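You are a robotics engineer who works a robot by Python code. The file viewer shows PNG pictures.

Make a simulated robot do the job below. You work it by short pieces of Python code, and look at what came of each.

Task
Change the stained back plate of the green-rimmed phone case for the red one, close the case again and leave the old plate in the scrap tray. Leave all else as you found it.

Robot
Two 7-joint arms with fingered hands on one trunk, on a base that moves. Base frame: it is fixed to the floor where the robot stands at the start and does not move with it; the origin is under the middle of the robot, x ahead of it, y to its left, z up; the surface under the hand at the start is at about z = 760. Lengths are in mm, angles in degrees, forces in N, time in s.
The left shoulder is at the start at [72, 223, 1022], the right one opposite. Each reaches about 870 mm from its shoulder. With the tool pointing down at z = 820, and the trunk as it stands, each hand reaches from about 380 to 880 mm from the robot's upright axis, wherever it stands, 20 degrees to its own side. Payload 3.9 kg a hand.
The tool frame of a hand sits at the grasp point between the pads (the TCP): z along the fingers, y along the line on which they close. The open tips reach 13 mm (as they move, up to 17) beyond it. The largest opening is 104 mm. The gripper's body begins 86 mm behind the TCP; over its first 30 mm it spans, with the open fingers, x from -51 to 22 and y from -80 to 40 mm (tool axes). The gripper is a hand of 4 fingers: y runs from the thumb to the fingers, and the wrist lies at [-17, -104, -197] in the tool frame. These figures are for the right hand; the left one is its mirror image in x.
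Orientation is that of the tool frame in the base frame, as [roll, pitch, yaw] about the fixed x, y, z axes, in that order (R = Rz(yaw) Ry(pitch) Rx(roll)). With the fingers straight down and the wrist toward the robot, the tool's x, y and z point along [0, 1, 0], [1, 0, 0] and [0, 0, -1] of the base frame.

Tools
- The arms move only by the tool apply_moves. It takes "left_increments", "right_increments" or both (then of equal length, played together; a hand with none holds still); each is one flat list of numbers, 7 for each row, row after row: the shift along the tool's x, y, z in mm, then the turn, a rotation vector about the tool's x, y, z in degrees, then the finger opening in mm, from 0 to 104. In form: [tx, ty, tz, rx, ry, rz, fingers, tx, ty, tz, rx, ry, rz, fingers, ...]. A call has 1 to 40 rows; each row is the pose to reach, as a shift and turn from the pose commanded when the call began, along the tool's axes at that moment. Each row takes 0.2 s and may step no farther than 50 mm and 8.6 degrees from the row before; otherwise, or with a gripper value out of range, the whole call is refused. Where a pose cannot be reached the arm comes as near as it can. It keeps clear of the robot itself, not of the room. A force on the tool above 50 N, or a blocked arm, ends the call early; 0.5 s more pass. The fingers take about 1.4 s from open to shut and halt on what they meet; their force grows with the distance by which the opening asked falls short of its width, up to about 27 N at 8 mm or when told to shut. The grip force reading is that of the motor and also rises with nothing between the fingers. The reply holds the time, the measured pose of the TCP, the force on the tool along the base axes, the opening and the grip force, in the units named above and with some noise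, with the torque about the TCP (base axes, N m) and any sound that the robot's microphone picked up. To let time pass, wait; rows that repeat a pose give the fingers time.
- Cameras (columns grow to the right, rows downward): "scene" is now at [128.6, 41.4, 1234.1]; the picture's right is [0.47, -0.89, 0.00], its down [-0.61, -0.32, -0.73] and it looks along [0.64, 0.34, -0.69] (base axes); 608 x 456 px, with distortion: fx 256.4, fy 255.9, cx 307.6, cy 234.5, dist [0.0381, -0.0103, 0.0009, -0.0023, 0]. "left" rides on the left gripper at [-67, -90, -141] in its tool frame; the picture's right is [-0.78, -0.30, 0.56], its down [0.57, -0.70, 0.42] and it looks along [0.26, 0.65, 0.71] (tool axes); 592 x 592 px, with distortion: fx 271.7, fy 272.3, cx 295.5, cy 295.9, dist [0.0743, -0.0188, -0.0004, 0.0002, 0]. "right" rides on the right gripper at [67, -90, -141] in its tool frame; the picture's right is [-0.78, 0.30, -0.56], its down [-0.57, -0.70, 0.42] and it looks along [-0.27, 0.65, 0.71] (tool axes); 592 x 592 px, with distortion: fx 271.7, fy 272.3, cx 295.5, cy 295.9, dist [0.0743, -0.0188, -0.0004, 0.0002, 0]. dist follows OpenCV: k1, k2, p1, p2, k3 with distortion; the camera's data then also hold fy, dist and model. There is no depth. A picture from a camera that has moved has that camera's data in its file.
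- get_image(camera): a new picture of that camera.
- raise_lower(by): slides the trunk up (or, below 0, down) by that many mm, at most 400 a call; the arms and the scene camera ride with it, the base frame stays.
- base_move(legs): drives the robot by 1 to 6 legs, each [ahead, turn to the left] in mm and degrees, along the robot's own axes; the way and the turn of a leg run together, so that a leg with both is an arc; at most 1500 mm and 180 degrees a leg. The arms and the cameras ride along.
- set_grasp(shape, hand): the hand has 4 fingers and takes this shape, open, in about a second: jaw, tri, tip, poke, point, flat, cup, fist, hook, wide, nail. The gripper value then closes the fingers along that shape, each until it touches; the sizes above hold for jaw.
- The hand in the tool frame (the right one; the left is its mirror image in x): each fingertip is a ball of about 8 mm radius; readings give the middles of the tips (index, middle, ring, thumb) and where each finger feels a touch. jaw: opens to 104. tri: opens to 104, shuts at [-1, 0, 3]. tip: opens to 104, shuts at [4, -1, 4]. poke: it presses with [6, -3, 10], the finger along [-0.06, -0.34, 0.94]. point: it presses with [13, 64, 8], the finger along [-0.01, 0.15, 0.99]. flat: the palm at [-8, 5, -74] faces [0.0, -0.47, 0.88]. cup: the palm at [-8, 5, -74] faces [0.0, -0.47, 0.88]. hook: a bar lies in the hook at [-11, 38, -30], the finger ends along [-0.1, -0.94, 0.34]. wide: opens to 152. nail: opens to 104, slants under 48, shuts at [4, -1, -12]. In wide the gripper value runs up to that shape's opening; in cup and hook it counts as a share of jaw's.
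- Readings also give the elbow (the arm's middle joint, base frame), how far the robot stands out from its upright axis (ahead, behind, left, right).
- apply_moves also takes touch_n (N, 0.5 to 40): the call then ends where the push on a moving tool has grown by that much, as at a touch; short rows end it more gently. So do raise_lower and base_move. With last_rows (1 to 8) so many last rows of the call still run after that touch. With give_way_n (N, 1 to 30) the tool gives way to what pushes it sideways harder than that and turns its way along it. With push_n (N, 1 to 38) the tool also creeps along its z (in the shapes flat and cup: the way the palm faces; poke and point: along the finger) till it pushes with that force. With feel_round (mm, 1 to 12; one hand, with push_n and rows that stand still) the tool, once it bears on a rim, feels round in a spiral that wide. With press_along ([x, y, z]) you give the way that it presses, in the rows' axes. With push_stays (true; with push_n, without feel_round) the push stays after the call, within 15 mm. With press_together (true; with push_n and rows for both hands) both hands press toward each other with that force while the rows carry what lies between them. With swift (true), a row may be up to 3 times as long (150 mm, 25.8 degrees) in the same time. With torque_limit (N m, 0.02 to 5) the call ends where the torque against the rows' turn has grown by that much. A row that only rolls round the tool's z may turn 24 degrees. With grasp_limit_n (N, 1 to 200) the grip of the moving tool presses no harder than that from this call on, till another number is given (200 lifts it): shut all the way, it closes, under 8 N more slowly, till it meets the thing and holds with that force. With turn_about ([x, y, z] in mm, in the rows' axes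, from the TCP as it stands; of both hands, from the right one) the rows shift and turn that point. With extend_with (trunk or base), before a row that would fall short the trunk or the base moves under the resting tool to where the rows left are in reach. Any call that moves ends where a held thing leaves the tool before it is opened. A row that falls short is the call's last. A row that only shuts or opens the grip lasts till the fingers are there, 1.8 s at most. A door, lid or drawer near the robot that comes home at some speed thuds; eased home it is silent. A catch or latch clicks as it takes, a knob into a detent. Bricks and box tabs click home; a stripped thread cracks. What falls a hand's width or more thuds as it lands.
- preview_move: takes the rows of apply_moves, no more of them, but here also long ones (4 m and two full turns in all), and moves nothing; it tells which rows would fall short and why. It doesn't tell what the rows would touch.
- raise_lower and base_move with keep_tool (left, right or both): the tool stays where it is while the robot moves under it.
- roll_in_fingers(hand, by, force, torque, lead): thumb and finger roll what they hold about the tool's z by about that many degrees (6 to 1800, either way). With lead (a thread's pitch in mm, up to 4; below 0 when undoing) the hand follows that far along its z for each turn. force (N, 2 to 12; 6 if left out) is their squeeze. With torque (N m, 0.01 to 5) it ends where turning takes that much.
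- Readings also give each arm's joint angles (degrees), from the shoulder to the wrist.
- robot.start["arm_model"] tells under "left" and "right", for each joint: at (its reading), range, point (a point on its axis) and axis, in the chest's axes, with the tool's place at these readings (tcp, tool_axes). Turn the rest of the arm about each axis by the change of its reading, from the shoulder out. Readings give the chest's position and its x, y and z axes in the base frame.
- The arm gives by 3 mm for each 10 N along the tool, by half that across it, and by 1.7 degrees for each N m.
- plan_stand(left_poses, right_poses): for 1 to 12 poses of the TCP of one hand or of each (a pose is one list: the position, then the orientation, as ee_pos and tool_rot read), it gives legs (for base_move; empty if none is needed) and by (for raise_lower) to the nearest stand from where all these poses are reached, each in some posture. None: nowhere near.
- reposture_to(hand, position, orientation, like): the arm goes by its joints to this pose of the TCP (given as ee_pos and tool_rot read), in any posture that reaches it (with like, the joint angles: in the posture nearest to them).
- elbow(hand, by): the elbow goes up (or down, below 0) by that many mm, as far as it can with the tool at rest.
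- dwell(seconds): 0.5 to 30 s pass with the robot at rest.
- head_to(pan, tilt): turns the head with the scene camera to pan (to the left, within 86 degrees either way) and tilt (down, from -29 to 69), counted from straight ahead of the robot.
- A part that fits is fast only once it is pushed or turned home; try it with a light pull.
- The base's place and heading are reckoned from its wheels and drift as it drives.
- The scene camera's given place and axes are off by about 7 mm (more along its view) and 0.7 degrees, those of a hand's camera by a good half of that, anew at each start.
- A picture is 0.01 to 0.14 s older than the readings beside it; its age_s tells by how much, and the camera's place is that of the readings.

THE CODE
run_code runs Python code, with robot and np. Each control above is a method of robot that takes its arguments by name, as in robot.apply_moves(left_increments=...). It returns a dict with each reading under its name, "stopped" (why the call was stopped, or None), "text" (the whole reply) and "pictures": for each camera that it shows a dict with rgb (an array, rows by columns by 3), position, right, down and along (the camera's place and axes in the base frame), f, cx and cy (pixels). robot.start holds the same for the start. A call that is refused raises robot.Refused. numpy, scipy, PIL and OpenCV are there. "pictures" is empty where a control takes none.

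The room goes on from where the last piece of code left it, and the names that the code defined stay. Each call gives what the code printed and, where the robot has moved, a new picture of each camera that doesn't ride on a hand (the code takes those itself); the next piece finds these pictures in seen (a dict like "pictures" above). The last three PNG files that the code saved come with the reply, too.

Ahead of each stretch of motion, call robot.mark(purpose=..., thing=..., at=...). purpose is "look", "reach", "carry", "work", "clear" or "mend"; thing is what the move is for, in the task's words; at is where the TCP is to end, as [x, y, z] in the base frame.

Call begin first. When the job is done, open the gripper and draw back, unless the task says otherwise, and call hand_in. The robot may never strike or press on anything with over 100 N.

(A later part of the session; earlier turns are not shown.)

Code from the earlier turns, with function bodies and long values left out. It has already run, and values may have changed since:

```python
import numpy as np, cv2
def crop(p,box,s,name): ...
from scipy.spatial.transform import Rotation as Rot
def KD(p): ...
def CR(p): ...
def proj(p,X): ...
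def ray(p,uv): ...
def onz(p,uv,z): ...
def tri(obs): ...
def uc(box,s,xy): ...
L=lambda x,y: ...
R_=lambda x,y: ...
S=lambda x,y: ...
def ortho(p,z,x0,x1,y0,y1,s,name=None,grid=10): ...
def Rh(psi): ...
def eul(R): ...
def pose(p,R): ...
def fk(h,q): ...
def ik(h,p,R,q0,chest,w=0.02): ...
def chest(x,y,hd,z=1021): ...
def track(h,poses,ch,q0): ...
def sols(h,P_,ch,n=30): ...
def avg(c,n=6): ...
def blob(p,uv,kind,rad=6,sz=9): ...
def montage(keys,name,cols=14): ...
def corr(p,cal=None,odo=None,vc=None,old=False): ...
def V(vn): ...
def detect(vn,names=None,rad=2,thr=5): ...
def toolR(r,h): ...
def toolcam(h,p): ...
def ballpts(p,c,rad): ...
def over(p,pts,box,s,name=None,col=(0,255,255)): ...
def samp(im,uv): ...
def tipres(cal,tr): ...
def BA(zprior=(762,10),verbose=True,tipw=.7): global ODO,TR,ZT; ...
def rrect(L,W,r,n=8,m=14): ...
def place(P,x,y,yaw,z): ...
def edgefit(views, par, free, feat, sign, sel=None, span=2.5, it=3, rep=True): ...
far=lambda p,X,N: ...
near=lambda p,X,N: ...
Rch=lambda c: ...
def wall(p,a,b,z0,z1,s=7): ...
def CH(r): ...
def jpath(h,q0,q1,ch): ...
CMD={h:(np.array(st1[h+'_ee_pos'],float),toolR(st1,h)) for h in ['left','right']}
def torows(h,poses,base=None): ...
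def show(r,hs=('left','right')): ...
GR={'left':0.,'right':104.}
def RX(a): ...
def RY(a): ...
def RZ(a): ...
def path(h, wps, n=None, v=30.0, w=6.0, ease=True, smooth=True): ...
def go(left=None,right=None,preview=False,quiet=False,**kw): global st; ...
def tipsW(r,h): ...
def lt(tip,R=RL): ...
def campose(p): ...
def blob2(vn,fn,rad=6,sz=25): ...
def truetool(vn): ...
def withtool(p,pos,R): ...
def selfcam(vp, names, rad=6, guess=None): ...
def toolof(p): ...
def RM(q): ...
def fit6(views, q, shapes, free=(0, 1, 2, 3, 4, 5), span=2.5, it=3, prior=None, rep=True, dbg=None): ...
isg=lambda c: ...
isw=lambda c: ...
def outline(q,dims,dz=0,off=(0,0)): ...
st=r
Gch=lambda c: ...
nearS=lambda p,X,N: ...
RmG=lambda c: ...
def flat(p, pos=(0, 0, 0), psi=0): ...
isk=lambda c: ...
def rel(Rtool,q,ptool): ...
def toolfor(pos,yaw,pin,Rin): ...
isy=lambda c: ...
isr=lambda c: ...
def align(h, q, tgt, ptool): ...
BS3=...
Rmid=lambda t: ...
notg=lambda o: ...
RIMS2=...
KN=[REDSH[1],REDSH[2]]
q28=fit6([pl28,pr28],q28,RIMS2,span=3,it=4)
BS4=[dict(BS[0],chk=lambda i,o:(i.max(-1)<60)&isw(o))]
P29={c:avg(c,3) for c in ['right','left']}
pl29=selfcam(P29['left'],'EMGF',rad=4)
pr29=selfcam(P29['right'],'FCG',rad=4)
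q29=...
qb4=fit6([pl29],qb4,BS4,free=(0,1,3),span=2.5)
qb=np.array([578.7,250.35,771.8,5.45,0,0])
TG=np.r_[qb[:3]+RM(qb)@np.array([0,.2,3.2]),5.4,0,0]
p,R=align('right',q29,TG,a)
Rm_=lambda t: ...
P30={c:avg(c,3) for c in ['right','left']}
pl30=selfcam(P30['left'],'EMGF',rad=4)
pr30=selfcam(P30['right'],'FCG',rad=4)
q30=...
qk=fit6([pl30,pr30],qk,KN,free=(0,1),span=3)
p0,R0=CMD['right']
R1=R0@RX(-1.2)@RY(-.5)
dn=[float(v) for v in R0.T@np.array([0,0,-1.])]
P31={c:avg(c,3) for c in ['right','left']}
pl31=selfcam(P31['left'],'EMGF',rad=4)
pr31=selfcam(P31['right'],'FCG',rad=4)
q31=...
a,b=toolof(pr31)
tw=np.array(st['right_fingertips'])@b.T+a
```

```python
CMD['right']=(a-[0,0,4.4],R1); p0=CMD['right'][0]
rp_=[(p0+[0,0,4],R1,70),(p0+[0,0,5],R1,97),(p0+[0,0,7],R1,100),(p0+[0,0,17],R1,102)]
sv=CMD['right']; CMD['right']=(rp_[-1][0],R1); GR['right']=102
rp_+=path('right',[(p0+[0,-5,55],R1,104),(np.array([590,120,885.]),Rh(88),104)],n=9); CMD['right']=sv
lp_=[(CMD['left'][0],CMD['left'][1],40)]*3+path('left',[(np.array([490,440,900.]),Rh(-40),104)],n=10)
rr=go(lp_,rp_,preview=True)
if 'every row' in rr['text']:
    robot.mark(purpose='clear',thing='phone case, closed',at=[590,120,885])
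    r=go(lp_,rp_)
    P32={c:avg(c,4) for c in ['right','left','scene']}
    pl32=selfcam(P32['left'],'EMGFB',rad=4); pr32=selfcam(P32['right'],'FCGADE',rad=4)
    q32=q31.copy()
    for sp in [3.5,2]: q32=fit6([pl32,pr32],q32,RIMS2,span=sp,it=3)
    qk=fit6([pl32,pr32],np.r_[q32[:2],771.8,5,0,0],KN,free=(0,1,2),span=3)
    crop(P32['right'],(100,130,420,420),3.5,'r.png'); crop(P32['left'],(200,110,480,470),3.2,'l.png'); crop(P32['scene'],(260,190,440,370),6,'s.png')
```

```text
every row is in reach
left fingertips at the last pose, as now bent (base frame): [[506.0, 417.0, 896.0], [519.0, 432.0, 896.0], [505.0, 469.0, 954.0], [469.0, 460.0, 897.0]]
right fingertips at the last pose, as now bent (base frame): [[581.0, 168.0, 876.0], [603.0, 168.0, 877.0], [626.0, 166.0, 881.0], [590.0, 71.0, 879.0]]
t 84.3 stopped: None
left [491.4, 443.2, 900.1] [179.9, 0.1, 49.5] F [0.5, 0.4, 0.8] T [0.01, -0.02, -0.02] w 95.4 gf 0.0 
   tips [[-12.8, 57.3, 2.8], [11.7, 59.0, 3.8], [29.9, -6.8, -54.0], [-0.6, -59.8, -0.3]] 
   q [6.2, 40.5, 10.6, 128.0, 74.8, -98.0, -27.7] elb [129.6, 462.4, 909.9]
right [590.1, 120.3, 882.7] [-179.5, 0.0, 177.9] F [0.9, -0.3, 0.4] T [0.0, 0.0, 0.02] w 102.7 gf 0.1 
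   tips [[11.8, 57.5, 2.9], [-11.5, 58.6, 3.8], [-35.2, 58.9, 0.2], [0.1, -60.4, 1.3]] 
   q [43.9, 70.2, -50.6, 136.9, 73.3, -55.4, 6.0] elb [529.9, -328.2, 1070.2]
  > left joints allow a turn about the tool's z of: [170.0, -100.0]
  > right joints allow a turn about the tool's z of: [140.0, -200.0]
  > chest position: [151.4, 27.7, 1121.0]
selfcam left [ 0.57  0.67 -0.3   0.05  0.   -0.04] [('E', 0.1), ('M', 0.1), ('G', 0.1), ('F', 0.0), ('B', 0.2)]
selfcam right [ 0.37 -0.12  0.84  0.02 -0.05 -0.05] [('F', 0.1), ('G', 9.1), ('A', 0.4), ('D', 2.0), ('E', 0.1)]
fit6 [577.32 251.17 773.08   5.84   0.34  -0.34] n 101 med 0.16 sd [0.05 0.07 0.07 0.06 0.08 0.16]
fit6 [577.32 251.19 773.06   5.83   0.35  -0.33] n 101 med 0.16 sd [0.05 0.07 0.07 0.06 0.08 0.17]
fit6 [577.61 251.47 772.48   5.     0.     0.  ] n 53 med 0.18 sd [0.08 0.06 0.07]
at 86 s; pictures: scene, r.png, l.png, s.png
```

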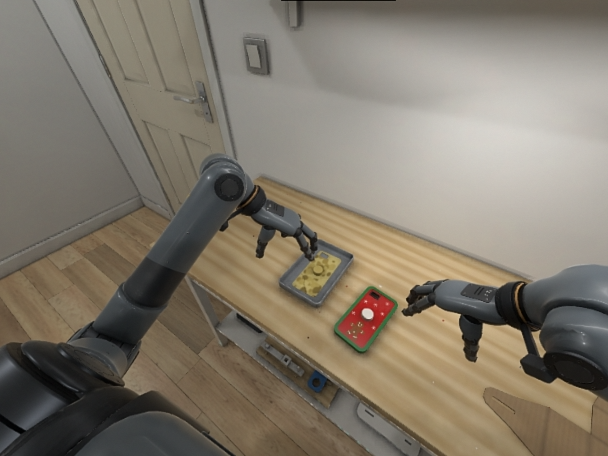

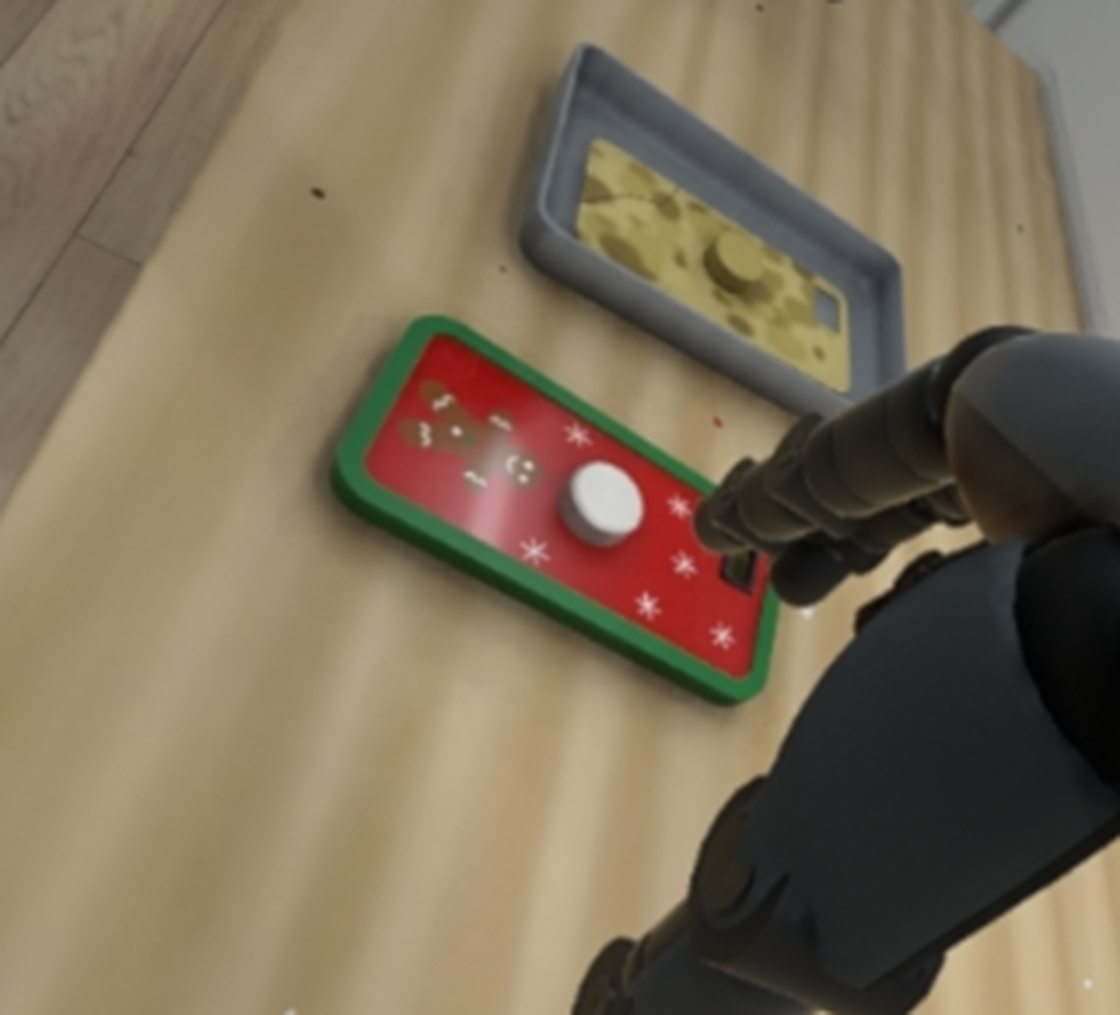

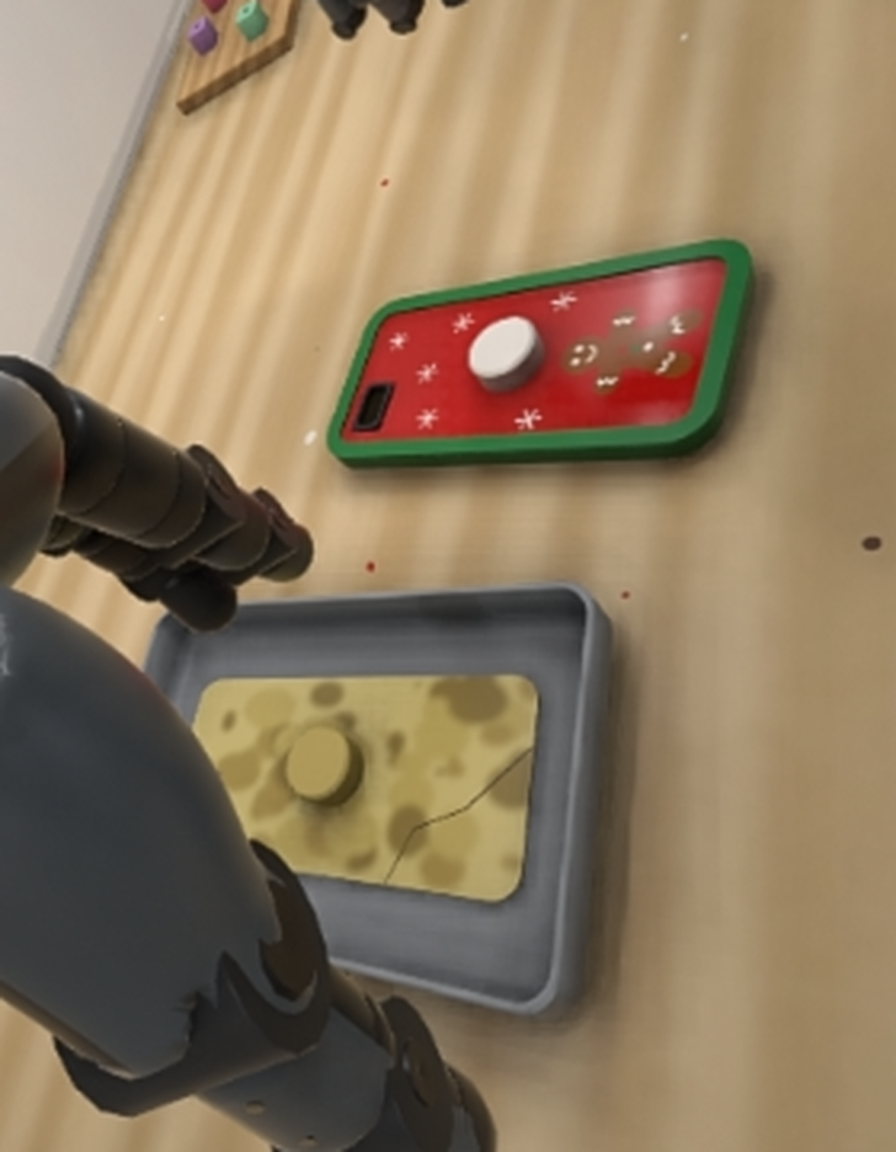

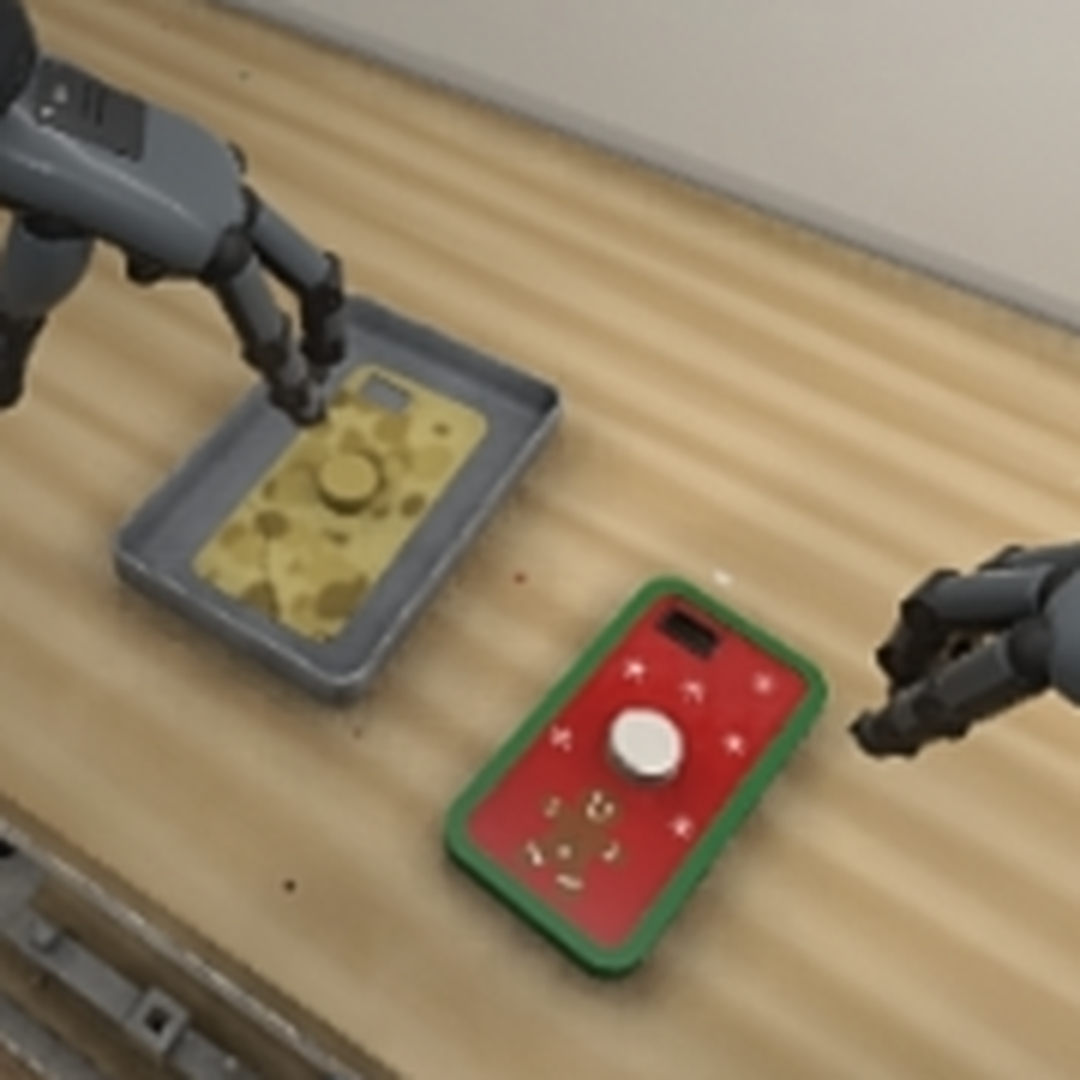

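Request:
hand_in()

```text
Handed in.
```

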